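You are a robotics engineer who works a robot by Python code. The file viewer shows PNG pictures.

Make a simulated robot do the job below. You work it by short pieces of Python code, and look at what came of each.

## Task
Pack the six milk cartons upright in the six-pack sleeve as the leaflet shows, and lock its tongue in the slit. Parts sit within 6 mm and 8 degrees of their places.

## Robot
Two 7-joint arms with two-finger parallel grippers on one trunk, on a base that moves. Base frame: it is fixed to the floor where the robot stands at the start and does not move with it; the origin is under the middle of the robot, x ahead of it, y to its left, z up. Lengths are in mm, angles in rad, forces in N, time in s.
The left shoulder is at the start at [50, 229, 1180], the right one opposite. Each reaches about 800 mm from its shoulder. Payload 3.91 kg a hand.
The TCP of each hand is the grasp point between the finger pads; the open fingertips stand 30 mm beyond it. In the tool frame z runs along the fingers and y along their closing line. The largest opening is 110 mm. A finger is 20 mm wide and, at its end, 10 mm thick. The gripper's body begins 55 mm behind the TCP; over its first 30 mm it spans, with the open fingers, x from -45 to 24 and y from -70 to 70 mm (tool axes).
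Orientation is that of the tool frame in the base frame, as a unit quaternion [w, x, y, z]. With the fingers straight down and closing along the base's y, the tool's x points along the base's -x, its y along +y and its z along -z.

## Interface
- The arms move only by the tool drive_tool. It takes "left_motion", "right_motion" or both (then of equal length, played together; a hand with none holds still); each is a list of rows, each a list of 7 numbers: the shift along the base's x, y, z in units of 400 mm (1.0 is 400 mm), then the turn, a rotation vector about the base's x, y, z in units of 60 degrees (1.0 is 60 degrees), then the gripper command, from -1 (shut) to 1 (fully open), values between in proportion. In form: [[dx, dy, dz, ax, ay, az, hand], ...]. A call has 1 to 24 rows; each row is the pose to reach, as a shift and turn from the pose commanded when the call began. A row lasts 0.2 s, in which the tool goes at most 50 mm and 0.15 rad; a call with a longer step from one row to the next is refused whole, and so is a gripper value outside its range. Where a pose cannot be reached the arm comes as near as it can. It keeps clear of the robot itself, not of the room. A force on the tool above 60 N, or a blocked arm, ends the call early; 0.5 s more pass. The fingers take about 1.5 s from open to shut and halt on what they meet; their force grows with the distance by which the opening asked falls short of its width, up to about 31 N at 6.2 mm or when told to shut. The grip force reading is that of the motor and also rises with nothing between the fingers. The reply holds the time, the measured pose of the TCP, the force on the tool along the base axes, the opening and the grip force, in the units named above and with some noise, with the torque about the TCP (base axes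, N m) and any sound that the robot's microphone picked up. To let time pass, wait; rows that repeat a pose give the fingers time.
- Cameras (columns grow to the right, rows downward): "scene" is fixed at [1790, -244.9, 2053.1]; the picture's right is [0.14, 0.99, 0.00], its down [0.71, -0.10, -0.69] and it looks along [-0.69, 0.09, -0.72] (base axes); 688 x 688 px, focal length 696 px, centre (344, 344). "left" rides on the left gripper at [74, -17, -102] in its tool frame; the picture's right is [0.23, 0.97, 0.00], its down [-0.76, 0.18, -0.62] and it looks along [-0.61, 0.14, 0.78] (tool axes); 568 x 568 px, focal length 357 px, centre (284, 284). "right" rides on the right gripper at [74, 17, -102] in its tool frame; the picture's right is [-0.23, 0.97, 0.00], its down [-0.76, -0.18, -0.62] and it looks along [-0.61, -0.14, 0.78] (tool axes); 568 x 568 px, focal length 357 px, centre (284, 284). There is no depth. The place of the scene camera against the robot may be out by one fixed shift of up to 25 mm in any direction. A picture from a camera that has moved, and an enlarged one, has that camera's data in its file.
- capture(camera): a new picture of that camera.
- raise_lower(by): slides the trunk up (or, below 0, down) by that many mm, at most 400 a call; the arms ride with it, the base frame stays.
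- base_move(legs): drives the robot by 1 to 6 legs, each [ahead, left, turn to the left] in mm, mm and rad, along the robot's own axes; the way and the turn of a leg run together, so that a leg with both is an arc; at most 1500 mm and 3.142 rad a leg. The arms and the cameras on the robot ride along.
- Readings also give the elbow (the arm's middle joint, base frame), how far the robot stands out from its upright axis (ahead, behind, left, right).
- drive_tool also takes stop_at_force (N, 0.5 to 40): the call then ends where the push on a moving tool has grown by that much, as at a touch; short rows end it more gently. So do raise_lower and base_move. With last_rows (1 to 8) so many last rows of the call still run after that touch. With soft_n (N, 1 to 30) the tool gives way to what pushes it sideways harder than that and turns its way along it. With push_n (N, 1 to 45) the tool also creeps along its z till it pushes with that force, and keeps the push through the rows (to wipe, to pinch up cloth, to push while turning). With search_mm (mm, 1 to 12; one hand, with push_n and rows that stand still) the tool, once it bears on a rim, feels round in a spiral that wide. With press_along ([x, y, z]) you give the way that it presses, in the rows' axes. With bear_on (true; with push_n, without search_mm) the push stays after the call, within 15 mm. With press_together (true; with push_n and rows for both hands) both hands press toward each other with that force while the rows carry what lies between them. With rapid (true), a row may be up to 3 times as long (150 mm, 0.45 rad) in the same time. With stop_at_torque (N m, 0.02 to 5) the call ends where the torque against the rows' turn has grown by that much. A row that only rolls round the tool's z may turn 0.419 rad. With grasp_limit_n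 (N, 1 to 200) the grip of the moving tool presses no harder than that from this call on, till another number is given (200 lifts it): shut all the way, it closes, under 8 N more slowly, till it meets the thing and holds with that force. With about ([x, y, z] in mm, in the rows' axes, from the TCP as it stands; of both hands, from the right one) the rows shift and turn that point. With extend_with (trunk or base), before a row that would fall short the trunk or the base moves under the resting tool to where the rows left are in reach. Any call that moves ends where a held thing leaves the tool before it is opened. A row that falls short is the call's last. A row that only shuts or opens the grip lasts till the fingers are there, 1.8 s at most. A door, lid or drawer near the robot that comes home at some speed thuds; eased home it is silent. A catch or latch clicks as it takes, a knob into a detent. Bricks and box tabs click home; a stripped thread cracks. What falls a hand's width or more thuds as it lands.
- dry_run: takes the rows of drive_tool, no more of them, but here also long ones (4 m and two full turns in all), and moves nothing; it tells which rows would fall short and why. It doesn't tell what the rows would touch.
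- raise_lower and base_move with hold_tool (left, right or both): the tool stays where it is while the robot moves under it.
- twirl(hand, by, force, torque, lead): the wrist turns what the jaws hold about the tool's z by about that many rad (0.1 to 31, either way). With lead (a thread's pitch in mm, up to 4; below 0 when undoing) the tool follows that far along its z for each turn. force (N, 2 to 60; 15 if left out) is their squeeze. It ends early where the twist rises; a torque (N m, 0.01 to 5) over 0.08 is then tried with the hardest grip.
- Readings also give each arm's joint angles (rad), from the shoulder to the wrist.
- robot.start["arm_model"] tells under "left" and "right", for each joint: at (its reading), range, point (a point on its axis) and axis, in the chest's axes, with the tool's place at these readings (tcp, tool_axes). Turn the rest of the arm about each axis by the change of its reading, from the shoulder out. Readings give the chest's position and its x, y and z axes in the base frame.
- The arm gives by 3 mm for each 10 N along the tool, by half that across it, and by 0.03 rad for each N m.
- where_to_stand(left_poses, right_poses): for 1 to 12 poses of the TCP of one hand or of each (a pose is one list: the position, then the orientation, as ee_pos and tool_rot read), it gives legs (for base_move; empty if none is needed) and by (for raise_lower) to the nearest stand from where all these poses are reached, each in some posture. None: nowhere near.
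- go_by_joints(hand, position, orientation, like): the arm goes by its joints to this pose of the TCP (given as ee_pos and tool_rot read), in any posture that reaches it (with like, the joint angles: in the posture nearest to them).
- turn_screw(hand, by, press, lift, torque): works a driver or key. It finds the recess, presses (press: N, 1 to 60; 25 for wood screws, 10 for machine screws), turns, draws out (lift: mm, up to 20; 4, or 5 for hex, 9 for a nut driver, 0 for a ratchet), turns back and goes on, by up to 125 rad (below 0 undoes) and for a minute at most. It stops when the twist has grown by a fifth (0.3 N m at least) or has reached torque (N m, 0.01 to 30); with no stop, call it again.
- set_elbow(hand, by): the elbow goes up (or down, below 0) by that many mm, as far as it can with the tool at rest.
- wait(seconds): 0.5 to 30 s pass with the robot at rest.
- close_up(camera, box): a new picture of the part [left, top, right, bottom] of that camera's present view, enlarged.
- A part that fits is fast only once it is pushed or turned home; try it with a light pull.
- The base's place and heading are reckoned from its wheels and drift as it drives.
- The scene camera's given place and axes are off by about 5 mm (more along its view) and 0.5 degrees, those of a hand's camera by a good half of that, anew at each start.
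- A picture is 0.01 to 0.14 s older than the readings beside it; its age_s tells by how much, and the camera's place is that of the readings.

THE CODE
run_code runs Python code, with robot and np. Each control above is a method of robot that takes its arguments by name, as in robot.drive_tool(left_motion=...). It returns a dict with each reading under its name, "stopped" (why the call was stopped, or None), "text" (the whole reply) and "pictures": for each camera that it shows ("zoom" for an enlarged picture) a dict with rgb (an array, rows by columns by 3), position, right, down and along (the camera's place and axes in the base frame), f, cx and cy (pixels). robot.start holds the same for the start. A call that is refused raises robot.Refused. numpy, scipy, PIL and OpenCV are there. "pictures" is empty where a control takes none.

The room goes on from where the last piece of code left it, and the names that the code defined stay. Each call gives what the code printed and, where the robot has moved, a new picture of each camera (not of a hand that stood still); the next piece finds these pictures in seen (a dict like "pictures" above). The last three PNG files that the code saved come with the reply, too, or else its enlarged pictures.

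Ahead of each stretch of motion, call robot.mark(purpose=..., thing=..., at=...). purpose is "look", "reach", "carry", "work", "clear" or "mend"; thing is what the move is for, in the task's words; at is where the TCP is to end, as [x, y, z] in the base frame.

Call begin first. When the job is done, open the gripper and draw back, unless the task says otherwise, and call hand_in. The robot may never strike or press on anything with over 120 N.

Request:
begin()

```text
The code runs in /workdir/runs/start0.
time_s: 0.0
left_ee_pos: [387.2, 150.2, 1204.8]
left_tool_rot: [0.001, 0.0, 1.0, 0.0]
left_contact_force: [-0.6, 0.3, -0.2]
left_torque: [-0.01, -0.03, 0.0]
left_width: 109.9
left_finger_force: 0.0
left_joint angles: [1.946, 0.679, -1.325, 1.813, -1.147, 1.946, -1.888]
left_elbow: [283.2, 404.1, 1276.4]
right_ee_pos: [319.9, -148.8, 1191.8]
right_tool_rot: [0.0, 0.001, 1.0, 0.0]
right_contact_force: [1.1, -1.0, -0.2]
right_torque: [-0.04, -0.02, 0.03]
right_width: 110.1
right_finger_force: 0.0
right_joint angles: [1.822, 0.709, -1.119, 2.068, -1.07, 1.99, -1.627]
right_elbow: [286.7, -417.3, 1247.8]
trunk travel left (down, up): [-400.0, 103.0]
robot x, y, heading: [-2.2, 1.0, -0.0]
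stands out: [433.0, 295.0, 474.0, 486.0]
chest position: [0.6, 0.7, 1179.6]
chest axes: [[1.0, 0.0, 0.0], [0.0, 1.0, 0.0], [0.0, 0.0, 1.0]]
at 0 s; pictures: scene, right, left
```

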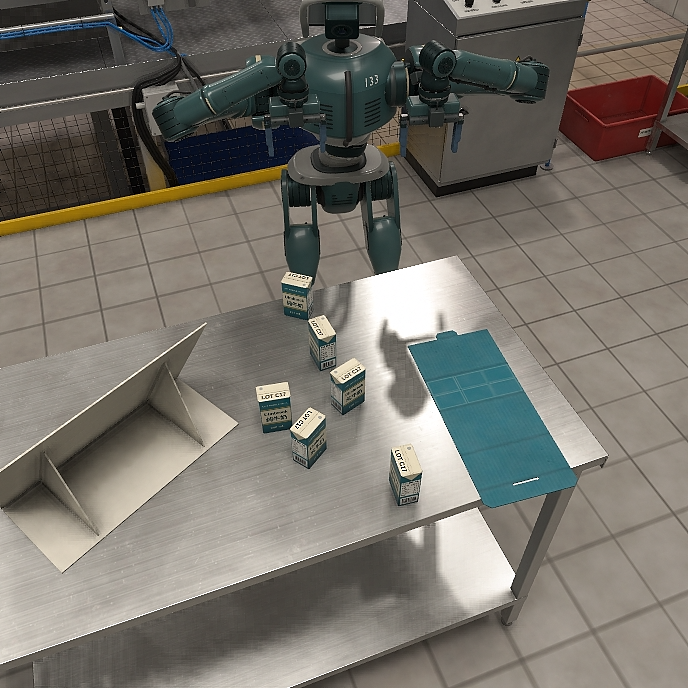

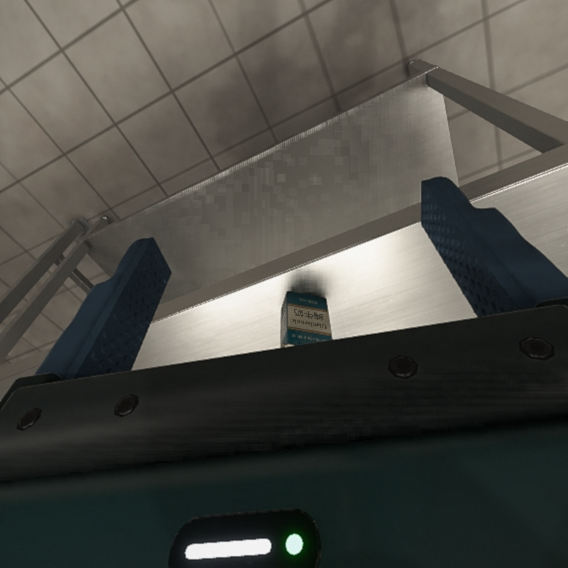

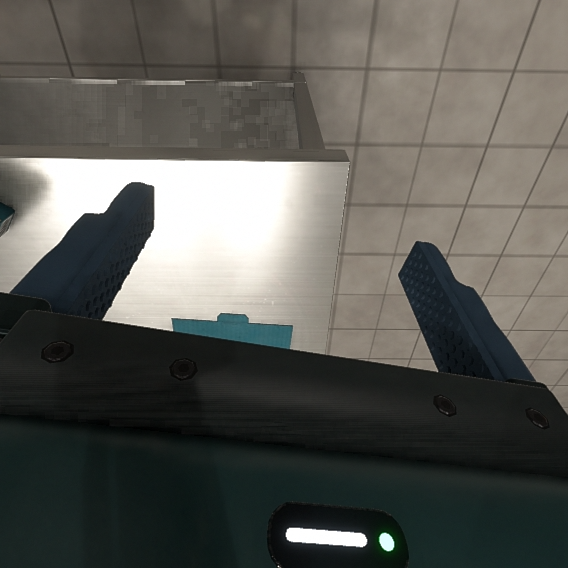

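```python
from PIL import Image
print(robot.start.keys())
for k,p in robot.start['pictures'].items():
    print(k,{kk:(vv if kk!='rgb' else vv.shape) for kk,vv in p.items()})
print(robot.start['arm_model'])
a=robot.close_up(camera='scene',box=[390,310,600,520])
b=robot.close_up(camera='scene',box=[220,260,480,520])
c=robot.close_up(camera='scene',box=[0,310,270,580])
print(a['text'])
print({kk:(vv if kk!='rgb' else vv.shape) for kk,vv in a['pictures']['zoom'].items()})
```

```text
dict_keys(['stopped', 'text', 'time_s', 'left_ee_pos', 'left_tool_rot', 'left_contact_force', 'left_torque', 'left_width', 'left_finger_force', 'left_joint angles', 'left_elbow', 'right_ee_pos', 'right_tool_rot', 'right_contact_force', 'right_torque', 'right_width', 'right_finger_force', 'right_joint angles', 'right_elbow', 'trunk travel left (down, up)', 'robot x, y, heading', 'stands out', 'chest position', 'chest axes', 'pictures', 'arm_model'])
scene {'position': array([1790. , -244.9, 2053.1]), 'right': array([0.135 , 0.9908, 0.    ]), 'down': array([ 0.7139, -0.0973, -0.6934]), 'along': array([-0.6871,  0.0936, -0.7205]), 'f': 696.3, 'cx': 344.0, 'cy': 344.0, 'age_s': 0.12, 'rgb': (688, 688, 3)}
right {'position': array([ 246.5, -132.3, 1294.4]), 'right': array([0.2282, 0.9736, 0.0016]), 'down': array([ 0.7616, -0.1796,  0.6226]), 'along': array([ 0.6065, -0.1408, -0.7826]), 'f': 356.6, 'cx': 284.0, 'cy': 284.0, 'age_s': 0.035, 'rgb': (568, 568, 3)}
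left {'position': array([ 314.9,  134.5, 1307.5]), 'right': array([-0.2287,  0.9735, -0.001 ]), 'down': array([0.7596, 0.179 , 0.6253]), 'along': array([ 0.6089,  0.1422, -0.7804]), 'f': 356.6, 'cx': 284.0, 'cy': 284.0, 'age_s': 0.05, 'rgb': (568, 568, 3)}
{'left': {'at': [1.94587, 0.67858, -1.3254, 1.8127, -1.14633, 1.94691, -1.88827], 'range': [[-1.15192, 2.96706], [-0.40143, 2.56563], [-2.56563, 2.56563], [0.03491, 2.51327], [-2.86234, 2.86234], [-2.00713, 2.00713], [-3.00197, 3.00197]], 'point': [[50.0, 164.6, 0.0], [50.0, 229.0, 0.0], [117.4, 287.4, 26.5], [284.1, 408.5, 97.4], [328.3, 332.2, 140.4], [387.5, 152.0, 215.4], [387.6, 152.0, 160.4]], 'axis': [[0.0, -1.0, 0.0], [-0.3663, 0.0, 0.9305], [-0.7244, -0.6277, -0.2851], [0.4972, -0.1891, -0.8468], [-0.2902, 0.8835, -0.3677], [0.9499, 0.3127, 0.0016], [-0.0017, -0.0001, 1.0]], 'slides': [False, False, False, False, False, False, False], 'tcp': [387.8, 152.0, 25.4], 'tool_axes': [[-1.0, -0.0005, -0.0017], [-0.0005, 1.0, 0.0001], [0.0017, 0.0001, -1.0]]}, 'right': {'at': [1.82212, 0.7093, -1.11928, 2.06909, -1.07058, 1.99037, -1.62612], 'range': [[-1.15192, 2.96706], [-0.40143, 2.56563], [-2.56563, 2.56563], [0.03491, 2.51327], [-2.86234, 2.86234], [-2.00713, 2.00713], [-3.00197, 3.00197]], 'point': [[50.0, -164.6, 0.0], [50.0, -229.0, 0.0], [118.4, -289.6, 17.5], [287.0, -417.3, 69.9], [309.3, -334.7, 117.9], [320.0, -148.9, 201.3], [320.0, -148.8, 146.3]], 'axis': [[0.0, -1.0, 0.0], [0.2486, 0.0, -0.9686], [0.7349, -0.6513, 0.1887], [-0.499, -0.331, 0.8009], [0.0522, 0.911, 0.409], [-0.9984, 0.057, 0.0003], [-0.0002, 0.0018, -1.0]], 'slides': [False, False, False, False, False, False, False], 'tcp': [319.9, -148.5, 11.3], 'tool_axes': [[-1.0, 0.0018, 0.0002], [0.0018, 1.0, 0.0018], [-0.0002, 0.0018, -1.0]]}}
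3.28 times; it has an f, cx and cy of its own
{'position': array([1790. , -244.9, 2053.1]), 'right': array([0.135 , 0.9908, 0.    ]), 'down': array([ 0.7139, -0.0973, -0.6934]), 'along': array([-0.6871,  0.0936, -0.7205]), 'f': 2281.2, 'cx': -150.7, 'cy': 111.4, 'age_s': 0.12, 'rgb': (688, 688, 3)}
at 0 s; pictures: 002_zoom.png, 003_zoom.png, 004_zoom.png
```

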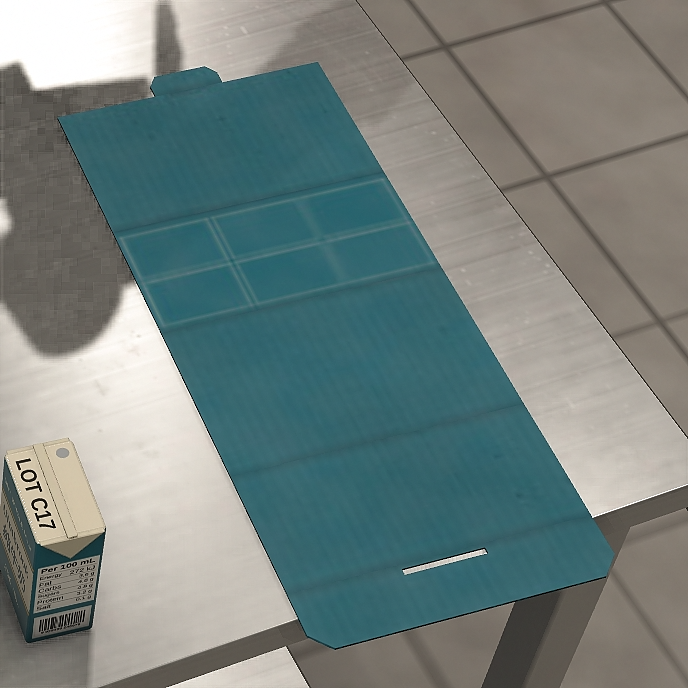

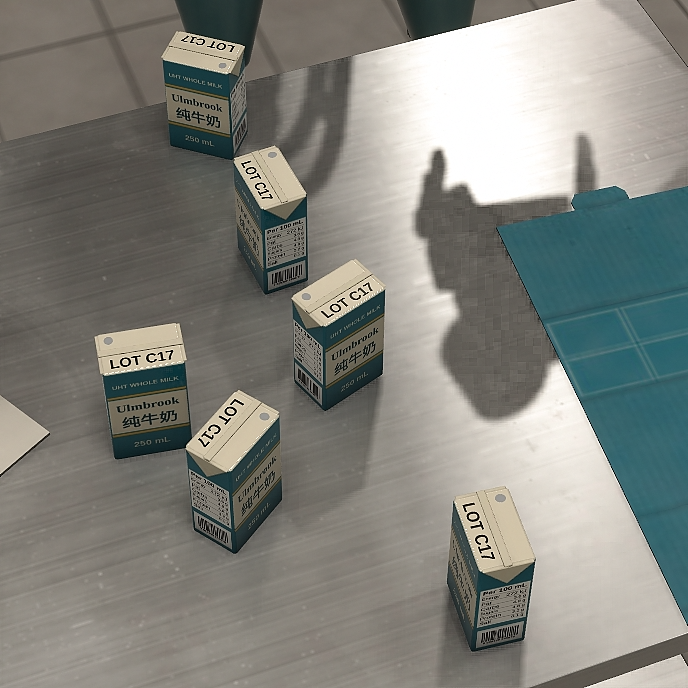

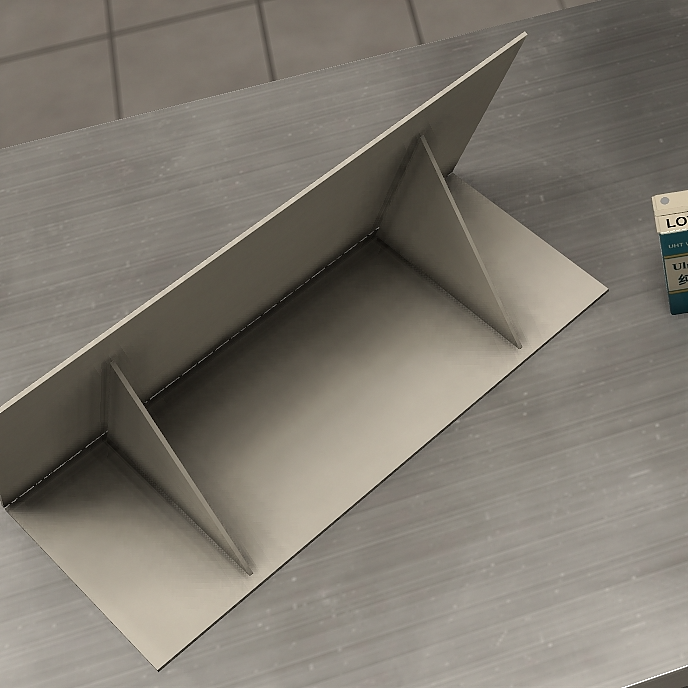

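```python
import cv2
from scipy.spatial.transform import Rotation as R
def ray(p,u,v):
    d=p['along']+p['right']*(u-p['cx'])/p['f']+p['down']*(v-p['cy'])/p['f']
    return np.array(p['position'],float),d/np.linalg.norm(d)
def onz(p,u,v,z):
    o,d=ray(p,u,v); return o+d*(z-o[2])/d[2]
def proj(p,X):
    d=np.array(X,float)-p['position']; zz=d@p['along']
    return np.array([p['cx']+p['f']*(d@p['right'])/zz,p['cy']+p['f']*(d@p['down'])/zz])
def tri(obs):
    A=np.zeros((3,3));b=np.zeros(3)
    rs=[ray(*o) for o in obs]
    for o,d in rs:
        M=np.eye(3)-np.outer(d,d);A+=M;b+=M@o
    X=np.linalg.solve(A,b)
    return X,[np.linalg.norm(np.cross(X-o,d)) for o,d in rs]
np.set_printoptions(precision=1,suppress=True)
S0=robot.start['pictures']['scene'];L0=robot.start['pictures']['left'];R0=robot.start['pictures']['right']
ZS=a['pictures']['zoom'];ZC=b['pictures']['zoom'];ZL=c['pictures']['zoom']
print(tri([(S0,457,256),(L0,349,161)]))
print(tri([(ZS,58,118),(L0,172,319)]))
print(tri([(ZS,318,63),(L0,293,325)]))
l1=robot.close_up(camera='left',box=[150,250,330,430])['pictures']['zoom']
r1=robot.close_up(camera='right',box=[250,260,360,370])['pictures']['zoom']
```

```text
(array([434.2, 234.6, 917.4]), [np.float64(0.8613919169325905), np.float64(0.8613919169326079)])
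(array([728.9,  49.9, 912.5]), [np.float64(4.477847582955176), np.float64(4.477847582955124)])
(array([699.9, 238.8, 912.4]), [np.float64(0.11808971247244096), np.float64(0.11808971247245825)])
at 0 s; pictures: 005_zoom.png, 006_zoom.png
```

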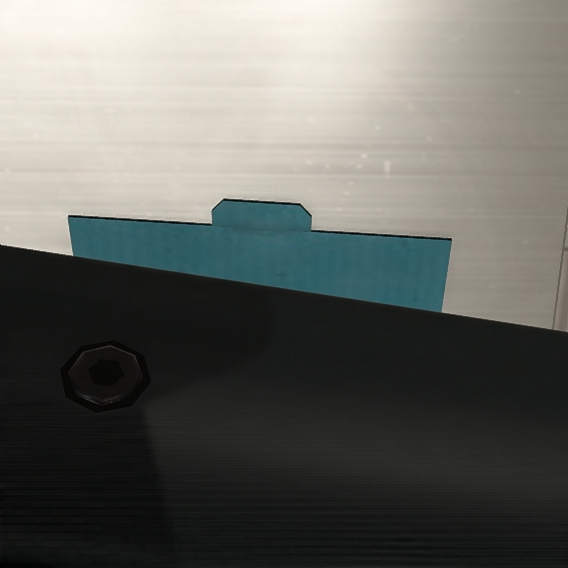

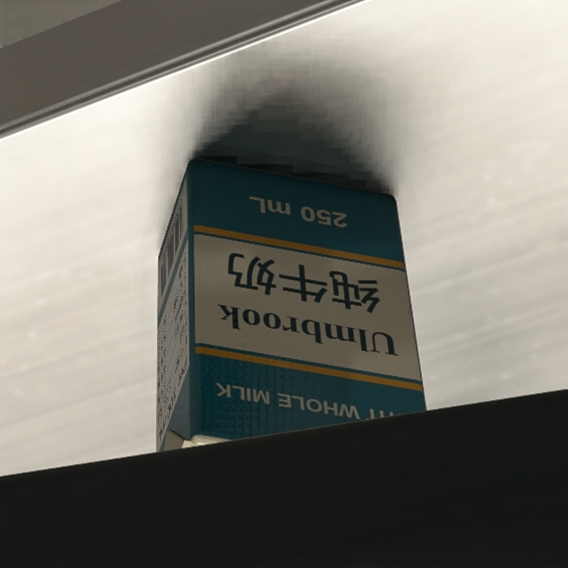

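```python
zt=914
for n,(u,v) in dict(tabNL=(457,256),tabFL=(607,455),tabFR=(0,663),tabNR=(0,363)).items(): print(n,onz(S0,u,v,zt))
for n,(u,v) in dict(c0=(58,118),c1=(318,63),t0=(152,97),t1=(221,81),t2=(156,77),t3=(206,67),b0=(115,234),b1=(386,173),b2=(165,332),b3=(441,268),w0=(236,476),w1=(523,403),f0=(289,592),f1=(590,516),e0=(306,637),e1=(335,649),e2=(606,577),e3=(614,553),s0=(403,570),s1=(486,548),s2=(405,575),s3=(488,554)).items(): print(n,onz(ZS,u,v,zt))
for n,(u,v) in dict(a=(608,290),b=(159,670),c=(5,508),d=(452,174)).items(): print(n,onz(ZL,u,v,zt))
for z in (1100,1150,1200): print(onz(ZL,526,34,z))
# cartons
cs={1:[(175,31),(245,45),(238,64),(163,49)],2:[(234,158),(275,146),(306,195),(263,209)],3:[(292,294),(356,259),(385,290),(320,327)],4:[(95,333),(179,323),(186,362),(101,374)],5:[(186,450),(240,390),(280,411),(226,473)],6:[(454,495),(505,487),(536,563),(480,572)]}
for k,v in cs.items():
    P=np.array([onz(ZC,*q,zt+105) for q in v]); print(k,P.mean(0),[np.linalg.norm(P[i]-P[i-1]).round(1) for i in range(4)])
print(onz(ZC,114,459,zt),onz(ZC,101,374,zt+105),onz(ZC,472,650,zt),onz(ZC,480,572,zt+105))
```

```text
tabNL [430.3 235.1 914. ]
tabFL [1074.1  375.1  914. ]
tabFR [1321.8 -728.2  914. ]
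tabNR [ 658.8 -858.9  914. ]
c0 [729.4  45.1 914. ]
c1 [701.4 238.  914. ]
t0 [718.4 114.1 914. ]
t1 [709.6 165.6 914. ]
t2 [699.6 121.3 914. ]
t3 [694.6 158.6 914. ]
b0 [838.4  61.4 914. ]
b1 [809.9 254.5 914. ]
b2 [923.1  75.2 914. ]
b3 [895.6 265.1 914. ]
w0 [1036.2   92.2  914. ]
w1 [1007.3  281.3  914. ]
f0 [1118.7  102.2  914. ]
f1 [1092.3  292.7  914. ]
e0 [1148.7  103.9  914. ]
e1 [1158.4  118.   914. ]
e2 [1133.8  286.8  914. ]
e3 [1118.8  297.4  914. ]
s0 [1113.3  171.8  914. ]
s1 [1105.4  224.4  914. ]
s2 [1116.7  171.9  914. ]
s3 [1109.5  224.2  914. ]
a [ 899.1 -341.1  914. ]
b [1181.2 -652.2  914. ]
c [1038.7 -780.5  914. ]
d [ 757.2 -468.7  914. ]
[ 789.2 -380.1 1100. ]
[ 841.7 -373.  1150. ]
[ 894.2 -365.9 1200. ]
1 [ 583.1 -186.9 1019. ] [np.float64(25.4), np.float64(63.9), np.float64(25.2), np.float64(67.7)]
2 [ 747.4 -150.2 1019. ] [np.float64(62.6), np.float64(35.6), np.float64(61.6), np.float64(37.0)]
3 [ 877.1 -112.7 1019. ] [np.float64(38.8), np.float64(60.2), np.float64(38.3), np.float64(61.0)]
4 [ 911.5 -263.8 1019. ] [np.float64(39.6), np.float64(62.1), np.float64(38.0), np.float64(61.8)]
5 [ 996. -204. 1019.] [np.float64(34.7), np.float64(64.2), np.float64(34.7), np.float64(65.0)]
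6 [1101.7  -39.  1019. ] [np.float64(63.2), np.float64(35.8), np.float64(63.4), np.float64(38.1)]
[ 930.2 -292.8  914. ] [ 932.3 -293.5 1019. ] [1129.8  -53.1  914. ] [1134.1  -54.6 1019. ]
at 0 s; pictures: none, as the robot has not moved
```

```python
z1=robot.close_up(camera='scene',box=[230,110,450,330])['pictures']['zoom']
z2=robot.close_up(camera='scene',box=[470,460,590,580])['pictures']['zoom']
z3=robot.close_up(camera='scene',box=[405,315,525,435])['pictures']['zoom']
qd=[0,0,1,0]
for P in ([867,164,1000],[1102,-39,1000],[1140,200,930],[911,-264,1000]):
    r=robot.where_to_stand(left_poses=[P+qd]); print(P,r['text'])
    r=robot.where_to_stand(right_poses=[P+qd]); print(P,r['text'])
```

```text
[867, 164, 1000] legs: [[225.0, -150.0, 0.0], [0.0, 0.0, -0.524]]
by: 0.0
[867, 164, 1000] legs: [[375.0, 600.0, 0.0]]
by: 0.0
[1102, -39, 1000] legs: None
by: None
[1102, -39, 1000] legs: [[975.0, 675.0, 0.0]]
by: 0.0
[1140, 200, 930] legs: [[600.0, 600.0, 0.0], [0.0, 0.0, -1.571]]
by: 0.0
[1140, 200, 930] legs: [[600.0, 600.0, 0.0], [0.0, 0.0, 0.262]]
by: 0.0
[911, -264, 1000] legs: [[225.0, -225.0, 0.0], [0.0, 0.0, -1.047]]
by: 0.0
[911, -264, 1000] legs: [[225.0, -150.0, 0.0], [0.0, 0.0, 1.047]]
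by: 0.0
at 0 s; pictures: scene, 007_zoom.png, 008_zoom.png, 009_zoom.png
```

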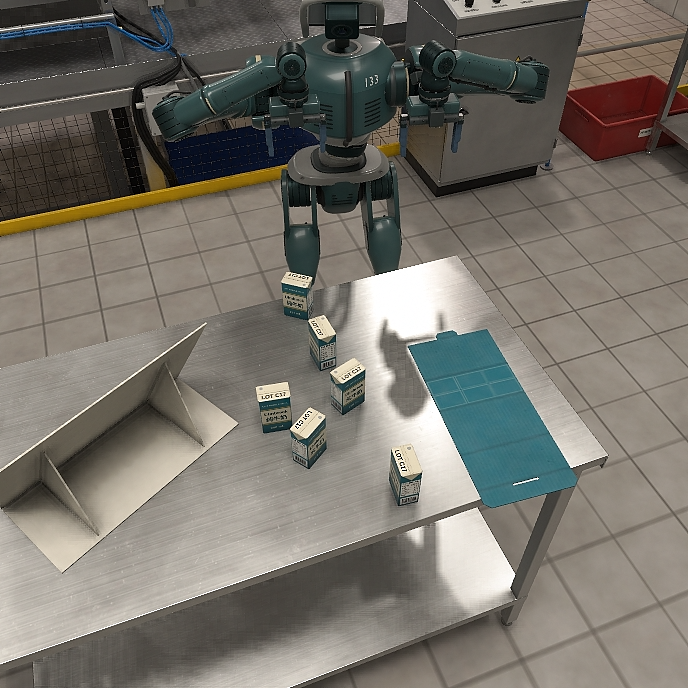

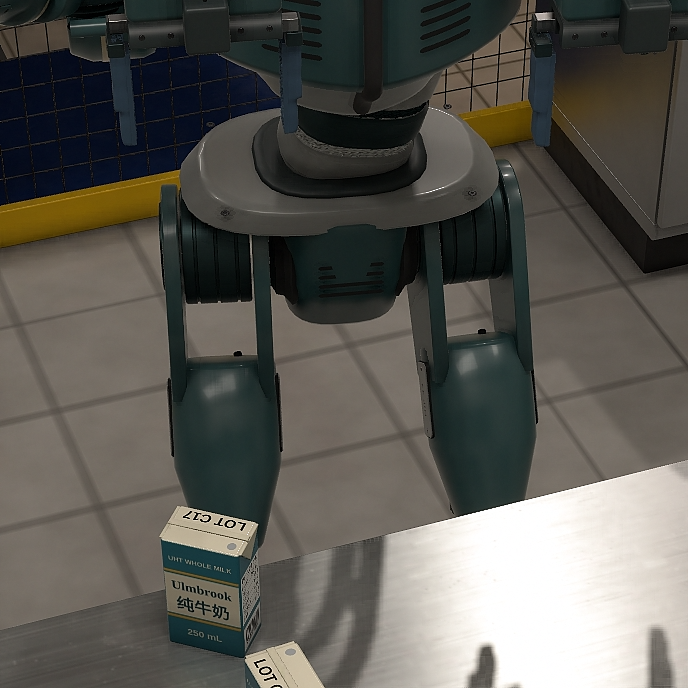

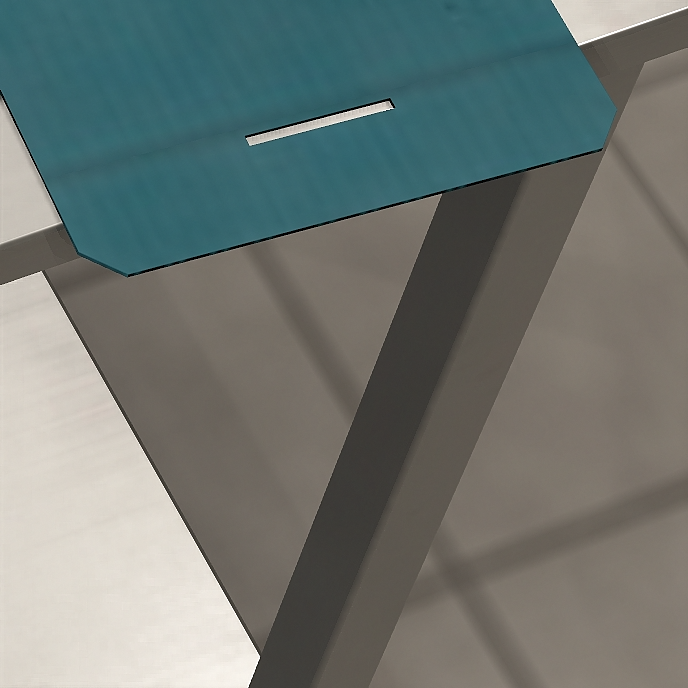

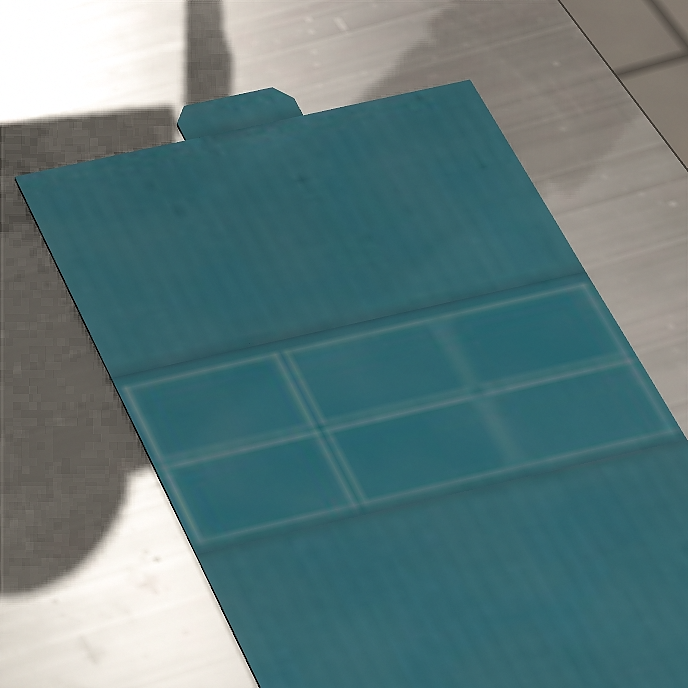

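```python
from scipy.spatial.transform import Slerp
from scipy.interpolate import PchipInterpolator
ST={'last':robot.start,'grip':{'left':1.0,'right':1.0}}
def q2R(q): return R.from_quat([q[1],q[2],q[3],q[0]])
def R2q(r):
    q=r.as_quat(); return [q[3],q[0],q[1],q[2]]
def pose(h):
    r=ST['last']; return np.array(r[h+'_ee_pos'],float),q2R(r[h+'_tool_rot'])
def frame(z,y):
    z=np.array(z,float);z/=np.linalg.norm(z);y=np.array(y,float);y-=z*(y@z);y/=np.linalg.norm(y)
    return R.from_matrix(np.c_[np.cross(y,z),y,z])
def G(w): return float(np.clip(w/55-1,-1,1))
def show(r,hands=('left','right')):
    print('t',r['time_s'],'stopped',r['stopped'])
    for h in hands:
        print(h,np.array(r[h+'_ee_pos']),'F',np.array(r[h+'_contact_force']),'w',r[h+'_width'],'gf',r[h+'_finger_force'],'j',np.round(r[h+'_joint angles'],2).tolist())
    for ln in r['text'].split('\n'):
        if any(k in ln for k in('sound','click','thud','short','heard')): print(ln)
def dense(h,wps,start=None,n=400):
    p0,r0=start[:2] if start is not None else pose(h)
    g0=start[2] if start is not None and len(start)>2 else ST['grip'][h]
    P=[p0];Rs=[r0];Gs=[g0]
    for w in wps:
        P.append(np.array(w[0],float));Rs.append(w[1] if len(w)>1 and w[1] is not None else Rs[-1]);Gs.append(w[2] if len(w)>2 and w[2] is not None else Gs[-1])
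    P=np.array(P)
    seg=[max(np.linalg.norm(P[i+1]-P[i])/50,(Rs[i+1]*Rs[i].inv()).magnitude()/0.15,1e-3) for i in range(len(P)-1)]
    s=np.r_[0,np.cumsum(seg)]
    t=np.linspace(0,s[-1],n)
    Pd=PchipInterpolator(s,P)(t) if len(P)>2 else np.array([np.interp(t,s,P[:,k]) for k in range(3)]).T
    Rd=Slerp(s,R.concatenate(Rs))(np.clip(t,0,s[-1]))
    return Pd,Rd,np.interp(t,s,Gs)
def sample(h,wps,v=40,w=0.13,nrows=None,start=None,ease=True):
    Pd,Rd,Gd=dense(h,wps,start)
    c=np.maximum(np.linalg.norm(np.diff(Pd,axis=0),axis=1)/v,(Rd[1:]*Rd[:-1].inv()).magnitude()/w)+1e-9
    c=np.r_[0,np.cumsum(c)]
    N=nrows or max(1,int(np.ceil(c[-1]+(1.0 if ease and c[-1]>1.5 else 0))))
    wt=np.ones(N)
    if ease and N>=3: wt[0]=wt[-1]=0.5
    u=np.cumsum(wt)/wt.sum()*c[-1]
    idx=np.interp(u,c,np.arange(len(c)))
    Pn=np.array([np.interp(idx,np.arange(len(c)),Pd[:,k]) for k in range(3)]).T
    Rn=Slerp(np.arange(len(c)),Rd)(np.clip(idx,0,len(c)-1))
    return [(Pn[i],Rn[i],float(np.interp(idx[i],np.arange(len(c)),Gd))) for i in range(N)]
def torows(poses,p0,r0):
    return [list(map(float,np.r_[(p-p0)/400,(r*r0.inv()).as_rotvec()/(np.pi/3),np.clip(g,-1,1)])) for p,r,g in poses]
def play(left=None,right=None,quiet=False,**kw):
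    seq={k:list(v) for k,v in (('left',left),('right',right)) if v}
    N=max(len(v) for v in seq.values())
    for v in seq.values(): v+= [v[-1]]*(N-len(v))
    st={h:pose(h) for h in seq}
    nch=int(np.ceil(N/24)); bs=[round(i*N/nch) for i in range(nch+1)]
    for i0,i1 in zip(bs[:-1],bs[1:]):
        r=robot.drive_tool(**{h+'_motion':torows(v[i0:i1],*st[h]) for h,v in seq.items()},**kw)
        ST['last']=r
        for h,v in seq.items(): ST['grip'][h]=v[i1-1][2]; st[h]=v[i1-1][:2]
        if r['stopped']: break
    if not quiet: show(r,tuple(seq))
    return r
def go(h,wps,v=40,w=0.13,**kw):
    return play(**{h:sample(h,wps,v,w)},**kw)
def dry(h,poses):
    k=max(1,int(np.ceil(len(poses)/24))); ps=poses[::-1][::k][::-1]
    return robot.dry_run(**{h+'_motion':torows(ps,*pose(h))})['text']
Rdown=q2R([0,0,1,0])
Rl=R.from_euler('z',-3,degrees=True)*R.from_euler('y',-50,degrees=True)*Rdown
Pl=[480,-560,1230]
path=sample('right',[(Pl,Rl)])
print(len(path),dry('right',path))
```

```text
13 right hand would fall short: row 13 (row 13: joint 7 at its end (1 is at the shoulder); short by 20.0 mm and 0.035 rad; another posture of the arm reaches the last pose; with extend_with the robot looks for a place from which the rows are in reach)
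at 0 s; pictures: scene
```

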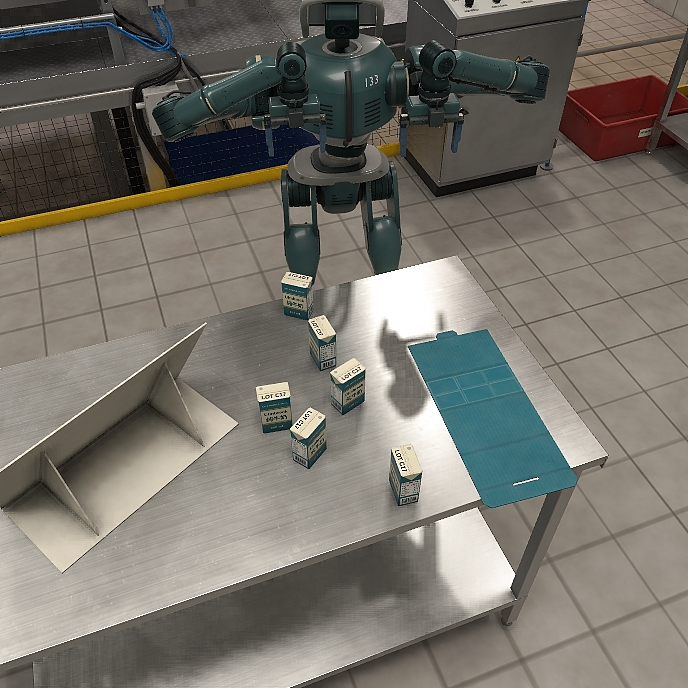

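```python
AM=robot.start['arm_model']
def fk(h,q,full=False):
    m=AM[h];Rm=np.eye(3);t=np.zeros(3);pts=[]
    for i in range(7):
        ax=np.array(m['axis'][i]);ax=ax/np.linalg.norm(ax);p=np.array(m['point'][i])
        pts.append(Rm@p+t)
        Ri=R.from_rotvec(ax*(q[i]-m['at'][i])).as_matrix()
        t=Rm@(p-Ri@p)+t;Rm=Rm@Ri
    P=Rm@np.array(m['tcp'])+t;A=Rm@np.array(m['tool_axes']).T
    return (P,A,np.array(pts)) if full else (P,A)
print(fk('right',robot.start['right_joint angles'],True))
for P,yaw,pit in (([480,-500,1230],-6,-50),([450,-520,1230],0,-50),([480,-530,1230],5,-50),([480,-560,1230],10,-50)):
    Rl=R.from_euler('z',yaw,degrees=True)*R.from_euler('y',pit,degrees=True)*Rdown
    print(P,yaw,dry('right',sample('right',[(P,Rl)])))
def handcam(h,P,Rt,f=356.6):
    s=1 if h=='right' else -1
    p0=robot.start['pictures'][h];P0=np.array(robot.start[h+'_ee_pos']);Q0=q2R(robot.start[h+'_tool_rot'])
    T=Rt*Q0.inv()
    return dict(position=np.array(P)+T.apply(p0['position']-P0),right=T.apply(p0['right']),down=T.apply(p0['down']),along=T.apply(p0['along']),f=f,cx=284,cy=284)
corn=[[757,-469,914],[1039,-780,914],[862,-370,1170],[1144,-681,1170]]
for P,yaw,pit in (([480,-500,1230],-6,-50),([480,-530,1230],5,-50),([480,-530,1230],5,-55)):
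    Rl=R.from_euler('z',yaw,degrees=True)*R.from_euler('y',pit,degrees=True)*Rdown
    print([proj(handcam('right',P,Rl),c) for c in corn])
```

```text
(array([ 320. , -148.3,   11.5]), array([[-1.,  0., -0.],
       [ 0.,  1.,  0.],
       [ 0.,  0., -1.]]), array([[  50. , -164.6,    0. ],
       [  50. , -229. ,    0. ],
       [ 118.4, -289.6,   17.5],
       [ 287.1, -417.2,   69.9],
       [ 309.4, -334.7,  117.9],
       [ 320.2, -148.9,  201.5],
       [ 320.2, -148.8,  146.5]]))
[480, -500, 1230] -6 every row is in reach
[450, -520, 1230] 0 every row is in reach
[480, -530, 1230] 5 right hand would fall short: row 11, 12 (row 11: joint 7 at its end (1 is at the shoulder); short by 24.0 mm and 0.052 rad; another posture of the arm reaches the last pose; with extend_with the robot looks for a place from which the rows are in reach)
[480, -560, 1230] 10 right hand would fall short: row 10, 11, 12, 13 (row 10: joint 7 at its end (1 is at the shoulder); short by 6.0 mm and 0.017 rad; another posture of the arm reaches the last pose; with extend_with the robot looks for a place from which the rows are in reach)
[array([322.2,  -3.8]), array([196.2, 155.8]), array([442.2, 215.9]), array([275.4, 268.4])]
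[array([302.7,   8.3]), array([149.7, 155.5]), array([404.6, 226.2]), array([230.8, 275.7])]
[array([296.5, -32.9]), array([137.9, 126.7]), array([400.9, 201.4]), array([225.5, 250.7])]
at 0 s; pictures: scene
```

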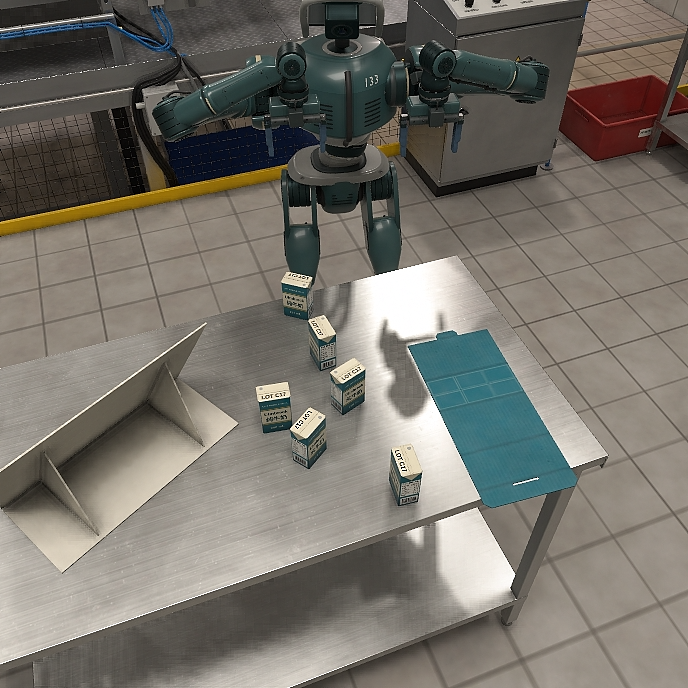

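```python
Rl=R.from_euler('z',-3,degrees=True)*R.from_euler('y',-46,degrees=True)*Rdown
Pl=[470,-520,1230]
print([proj(handcam('right',Pl,Rl),c) for c in corn])
path=sample('right',[(Pl,Rl)])
d=dry('right',path);print(d)
if 'every' in d:
    robot.mark(purpose='look',thing='leaflet',at=Pl)
    r=play(right=path)
```

```text
[array([331.4,  33.1]), array([198.1, 178.5]), array([442.3, 238. ]), array([273.1, 290.1])]
every row is in reach
t 2.9 stopped None
right [ 469.2 -520.  1228.9] F [0.  0.6 0.2] w 110.1 gf 0.1 j [1.84, 1.52, -1.26, 1.66, -1.65, 1.36, -2.95]
at 3 s; pictures: scene, right
```

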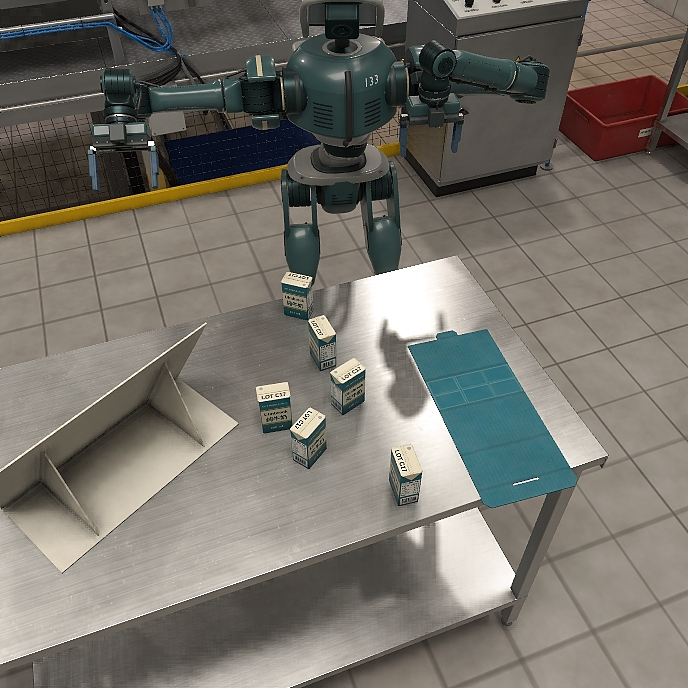

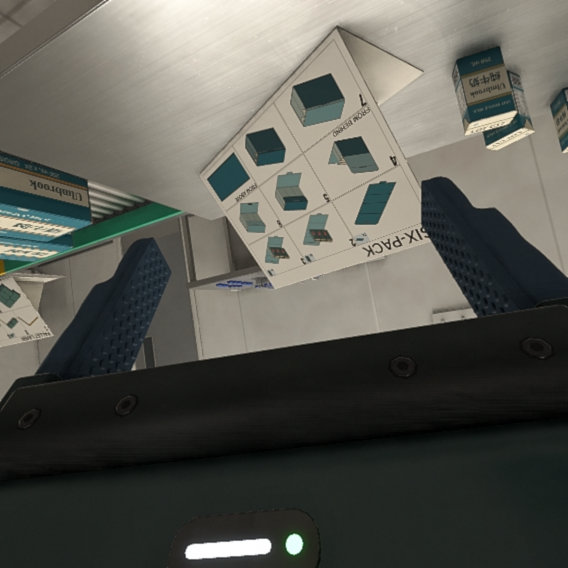

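```python
R1=seen['right']
tiles=[]
for x0 in (190,275,360):
    for y0 in (20,110,200):
        tiles.append(robot.close_up(camera='right',box=[x0,y0,x0+95,y0+95])['pictures']['zoom'])
# homography from leaflet plane to the base picture
src=np.float32([[0,0],[1600,0],[1600,1200],[0,1200]])
dst=np.float32([[442,238],[273,290],[199,176],[336,26]])
H=cv2.getPerspectiveTransform(src,dst)
def mosaic(H,W,Hh,base,tiles):
    uu,vv=np.meshgrid(np.arange(W),np.arange(Hh))
    q=cv2.perspectiveTransform(np.float32(np.dstack([uu,vv])),H)
    out=cv2.remap(base['rgb'],q[...,0],q[...,1],cv2.INTER_CUBIC)
    for t in tiles:
        k=t['f']/base['f'];mx=((q[...,0]-base['cx'])*k+t['cx']).astype('f');my=((q[...,1]-base['cy'])*k+t['cy']).astype('f')
        m=(mx>1)&(my>1)&(mx<t['rgb'].shape[1]-2)&(my<t['rgb'].shape[0]-2)
        out[m]=cv2.remap(t['rgb'],mx,my,cv2.INTER_CUBIC)[m]
    return out
LF=mosaic(H,1600,1200,R1,tiles)
LF=np.clip(LF.astype(float)*1.35,0,255).astype('uint8')
Image.fromarray(LF).save('leaf.png')
```

```text
at 3 s; pictures: leaf.png
```

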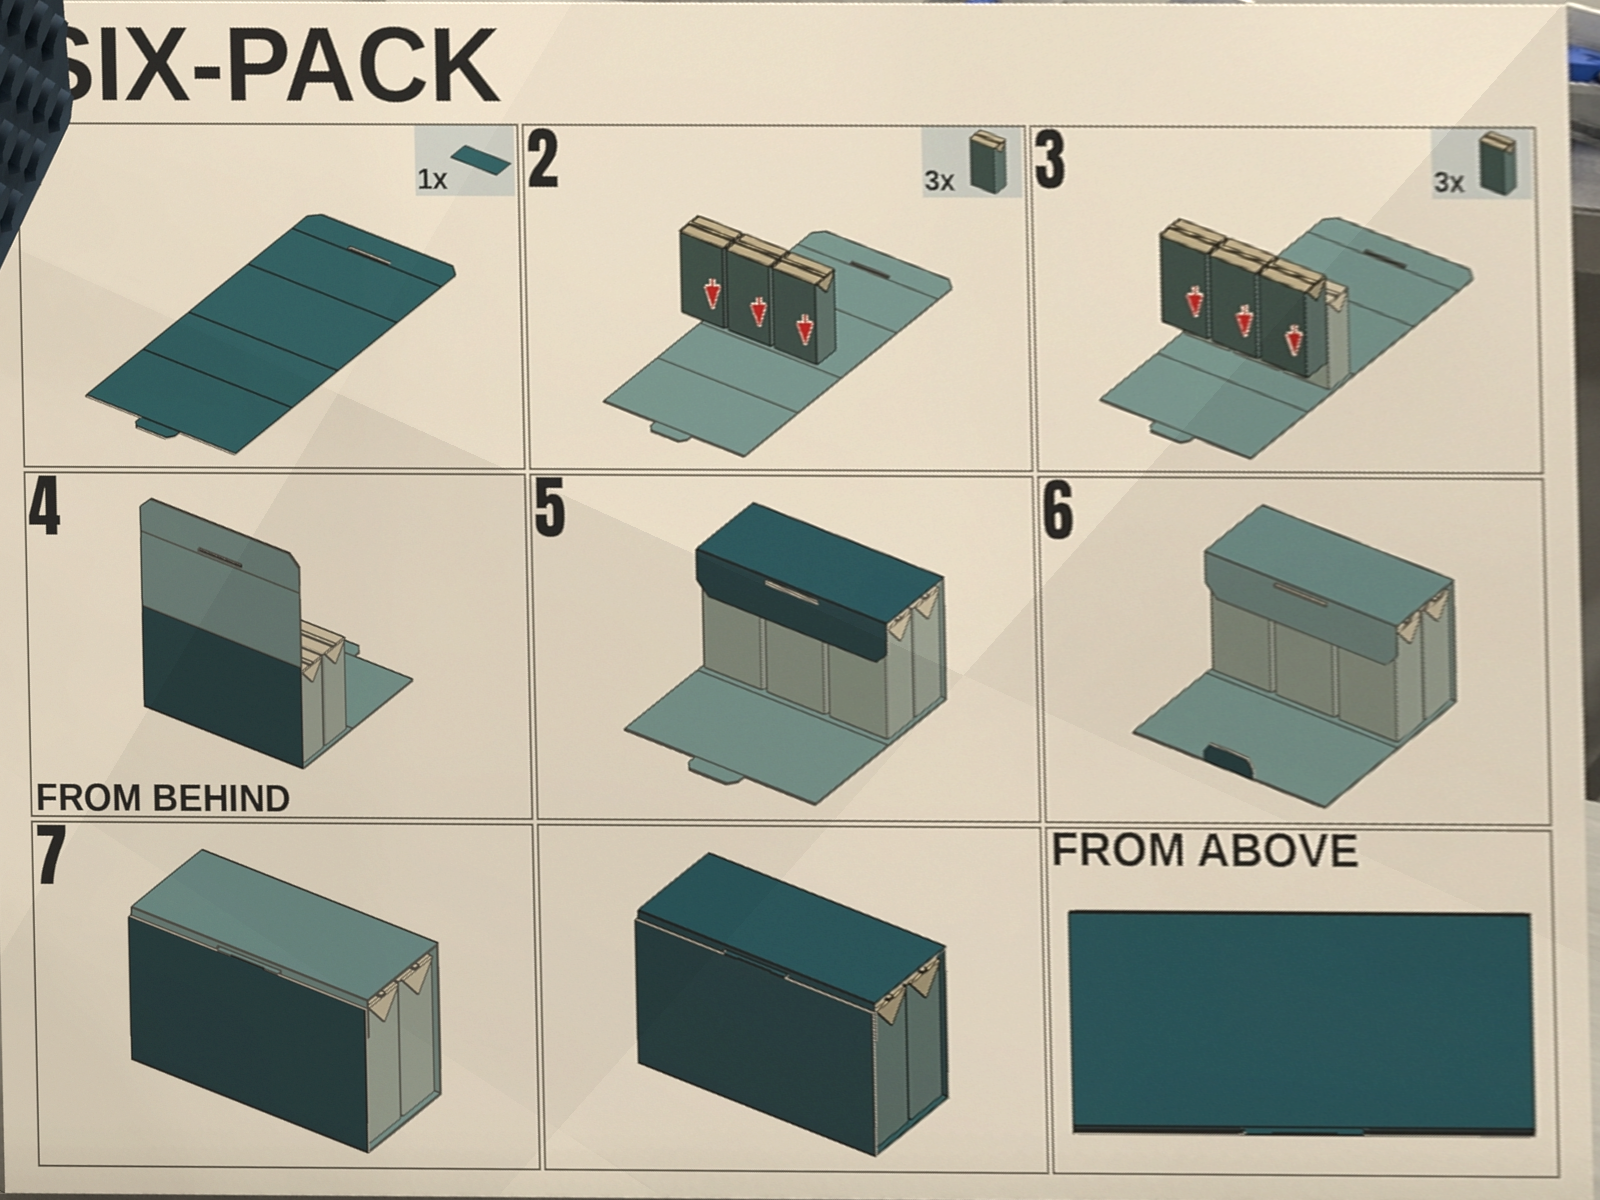

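```python
def panel(x0,y0,x1,y1,k=2):
    T=np.array([[1/k,0,x0],[0,1/k,y0],[0,0,1.]])
    return np.clip(mosaic(H@T,int((x1-x0)*k),int((y1-y0)*k),R1,tiles).astype(float)*1.5,0,255).astype('uint8')
Image.fromarray(panel(530,120,1550,480,1.8)).save('p23.png')
Image.fromarray(panel(530,470,1550,830,1.8)).save('p56.png')
Image.fromarray(panel(40,820,1050,1180,1.8)).save('p78.png')
```

```text
at 3 s; pictures: p23.png, p56.png, p78.png
```

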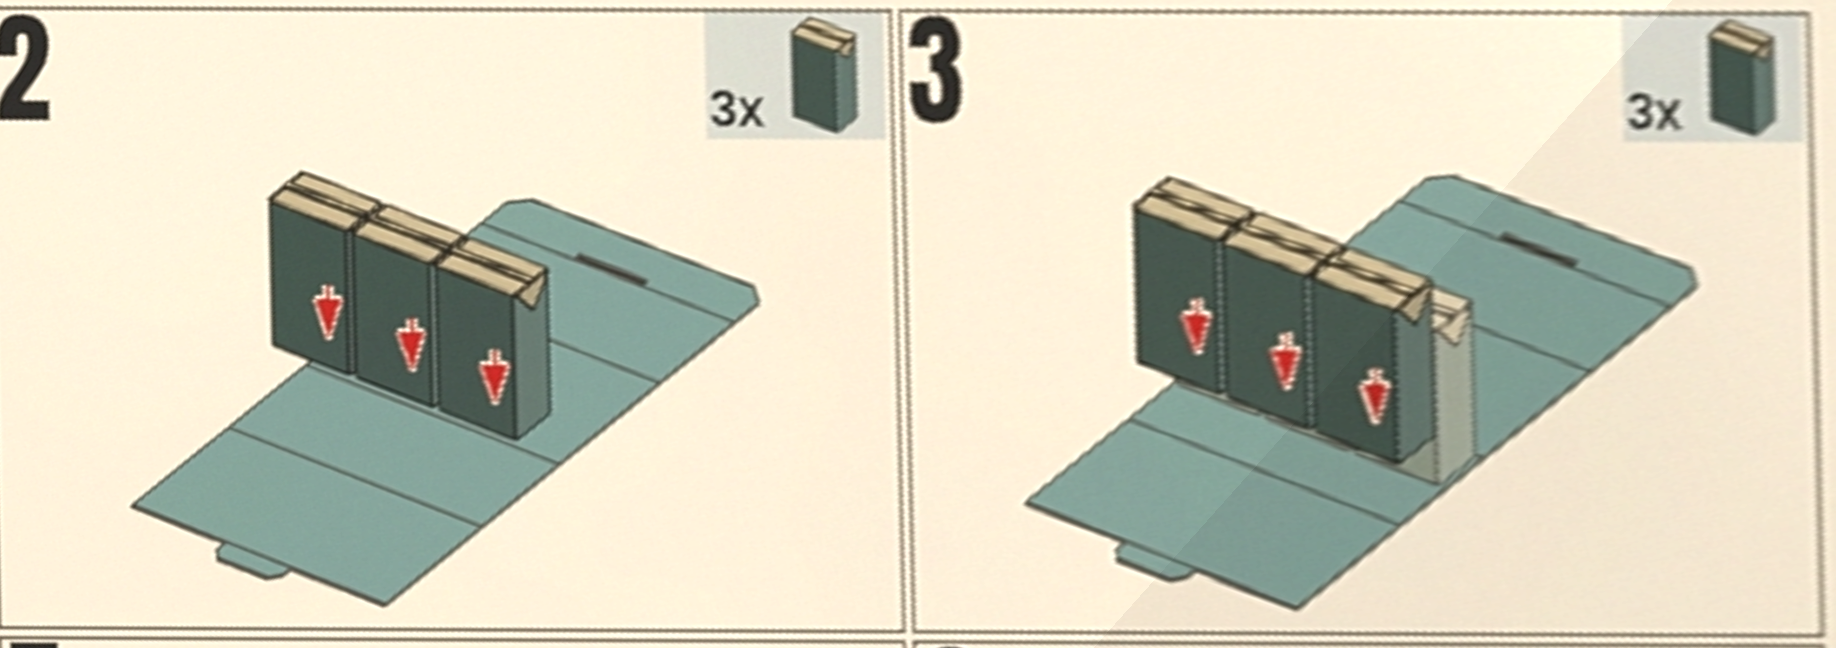

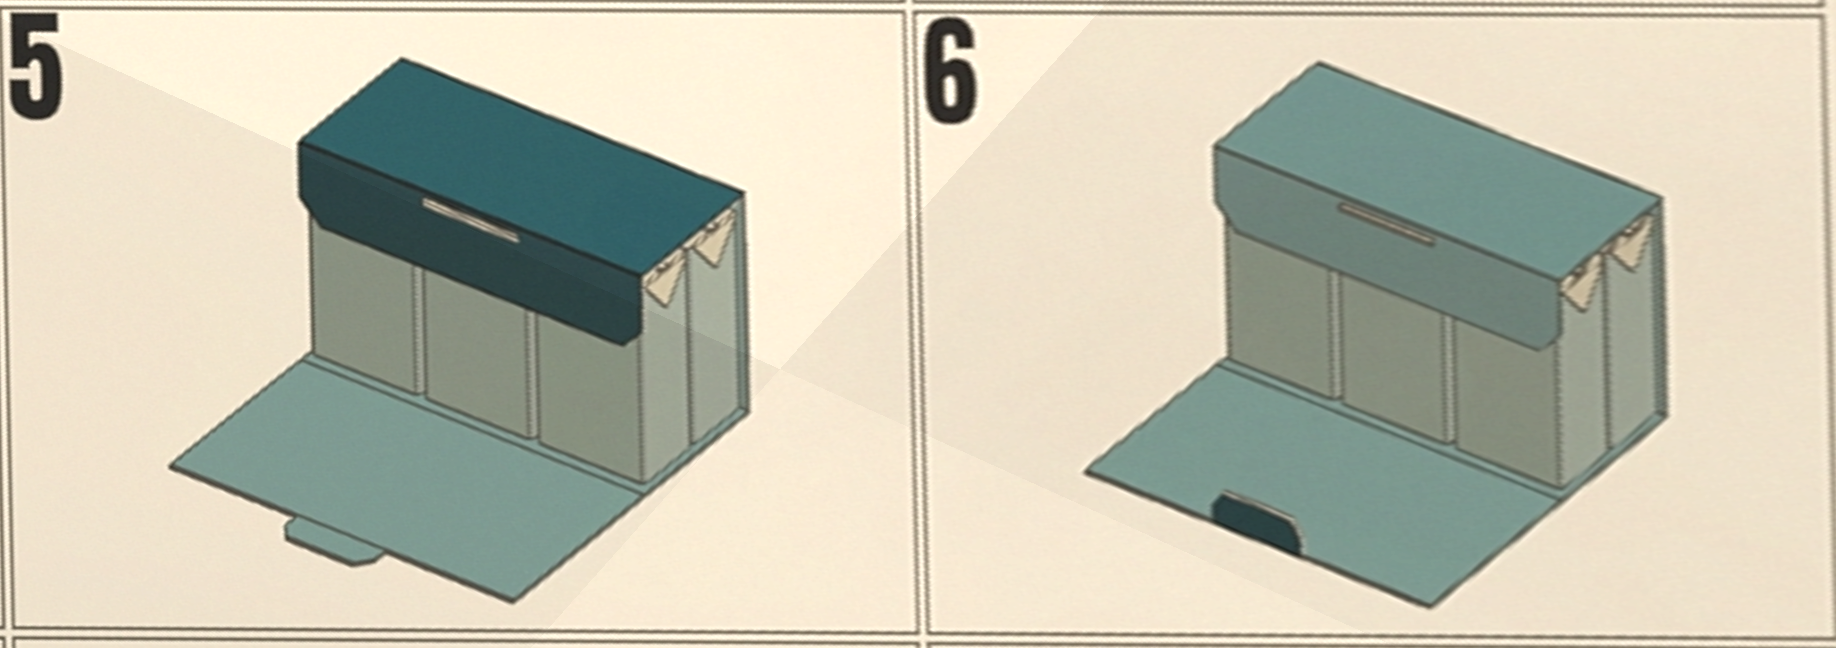

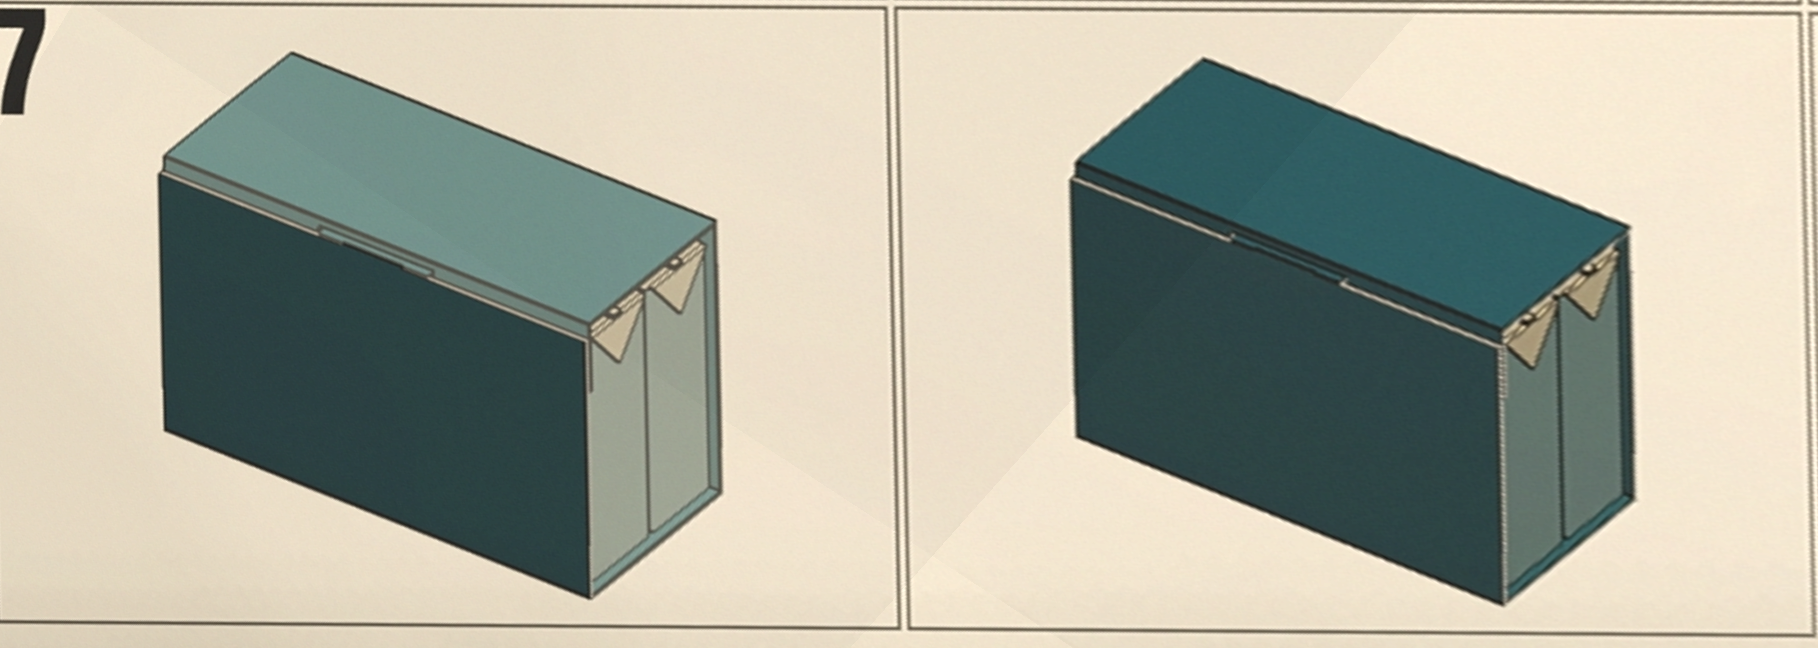

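```python
def zoom(cam,cx,cy,s):
    W=688 if cam=='scene' else 568
    x0=int(np.clip(round(cx-s/2),0,W-s));y0=int(np.clip(round(cy-s/2),0,W-s))
    return robot.close_up(camera=cam,box=[x0,y0,x0+s,y0+s])['pictures']['zoom']
def save(n,*ims):
    ims=[i['rgb'] if isinstance(i,dict) else i for i in ims]
    hh=max(i.shape[0] for i in ims)
    Image.fromarray(np.hstack([np.pad(i,((0,hh-i.shape[0]),(0,0),(0,0))) for i in ims]).astype('uint8')).save(n+'.png')
CZ={}
for k,(u,v) in {1:(298,296),2:(322,343),3:(348,386),4:(274,408),5:(309,438),6:(406,475)}.items():
    CZ[k]=zoom('scene',u,v,100)
save('c12',CZ[1],CZ[2]);save('c34',CZ[3],CZ[4]);save('c56',CZ[5],CZ[6])
```

```text
at 3 s; pictures: c12.png, c34.png, c56.png
```

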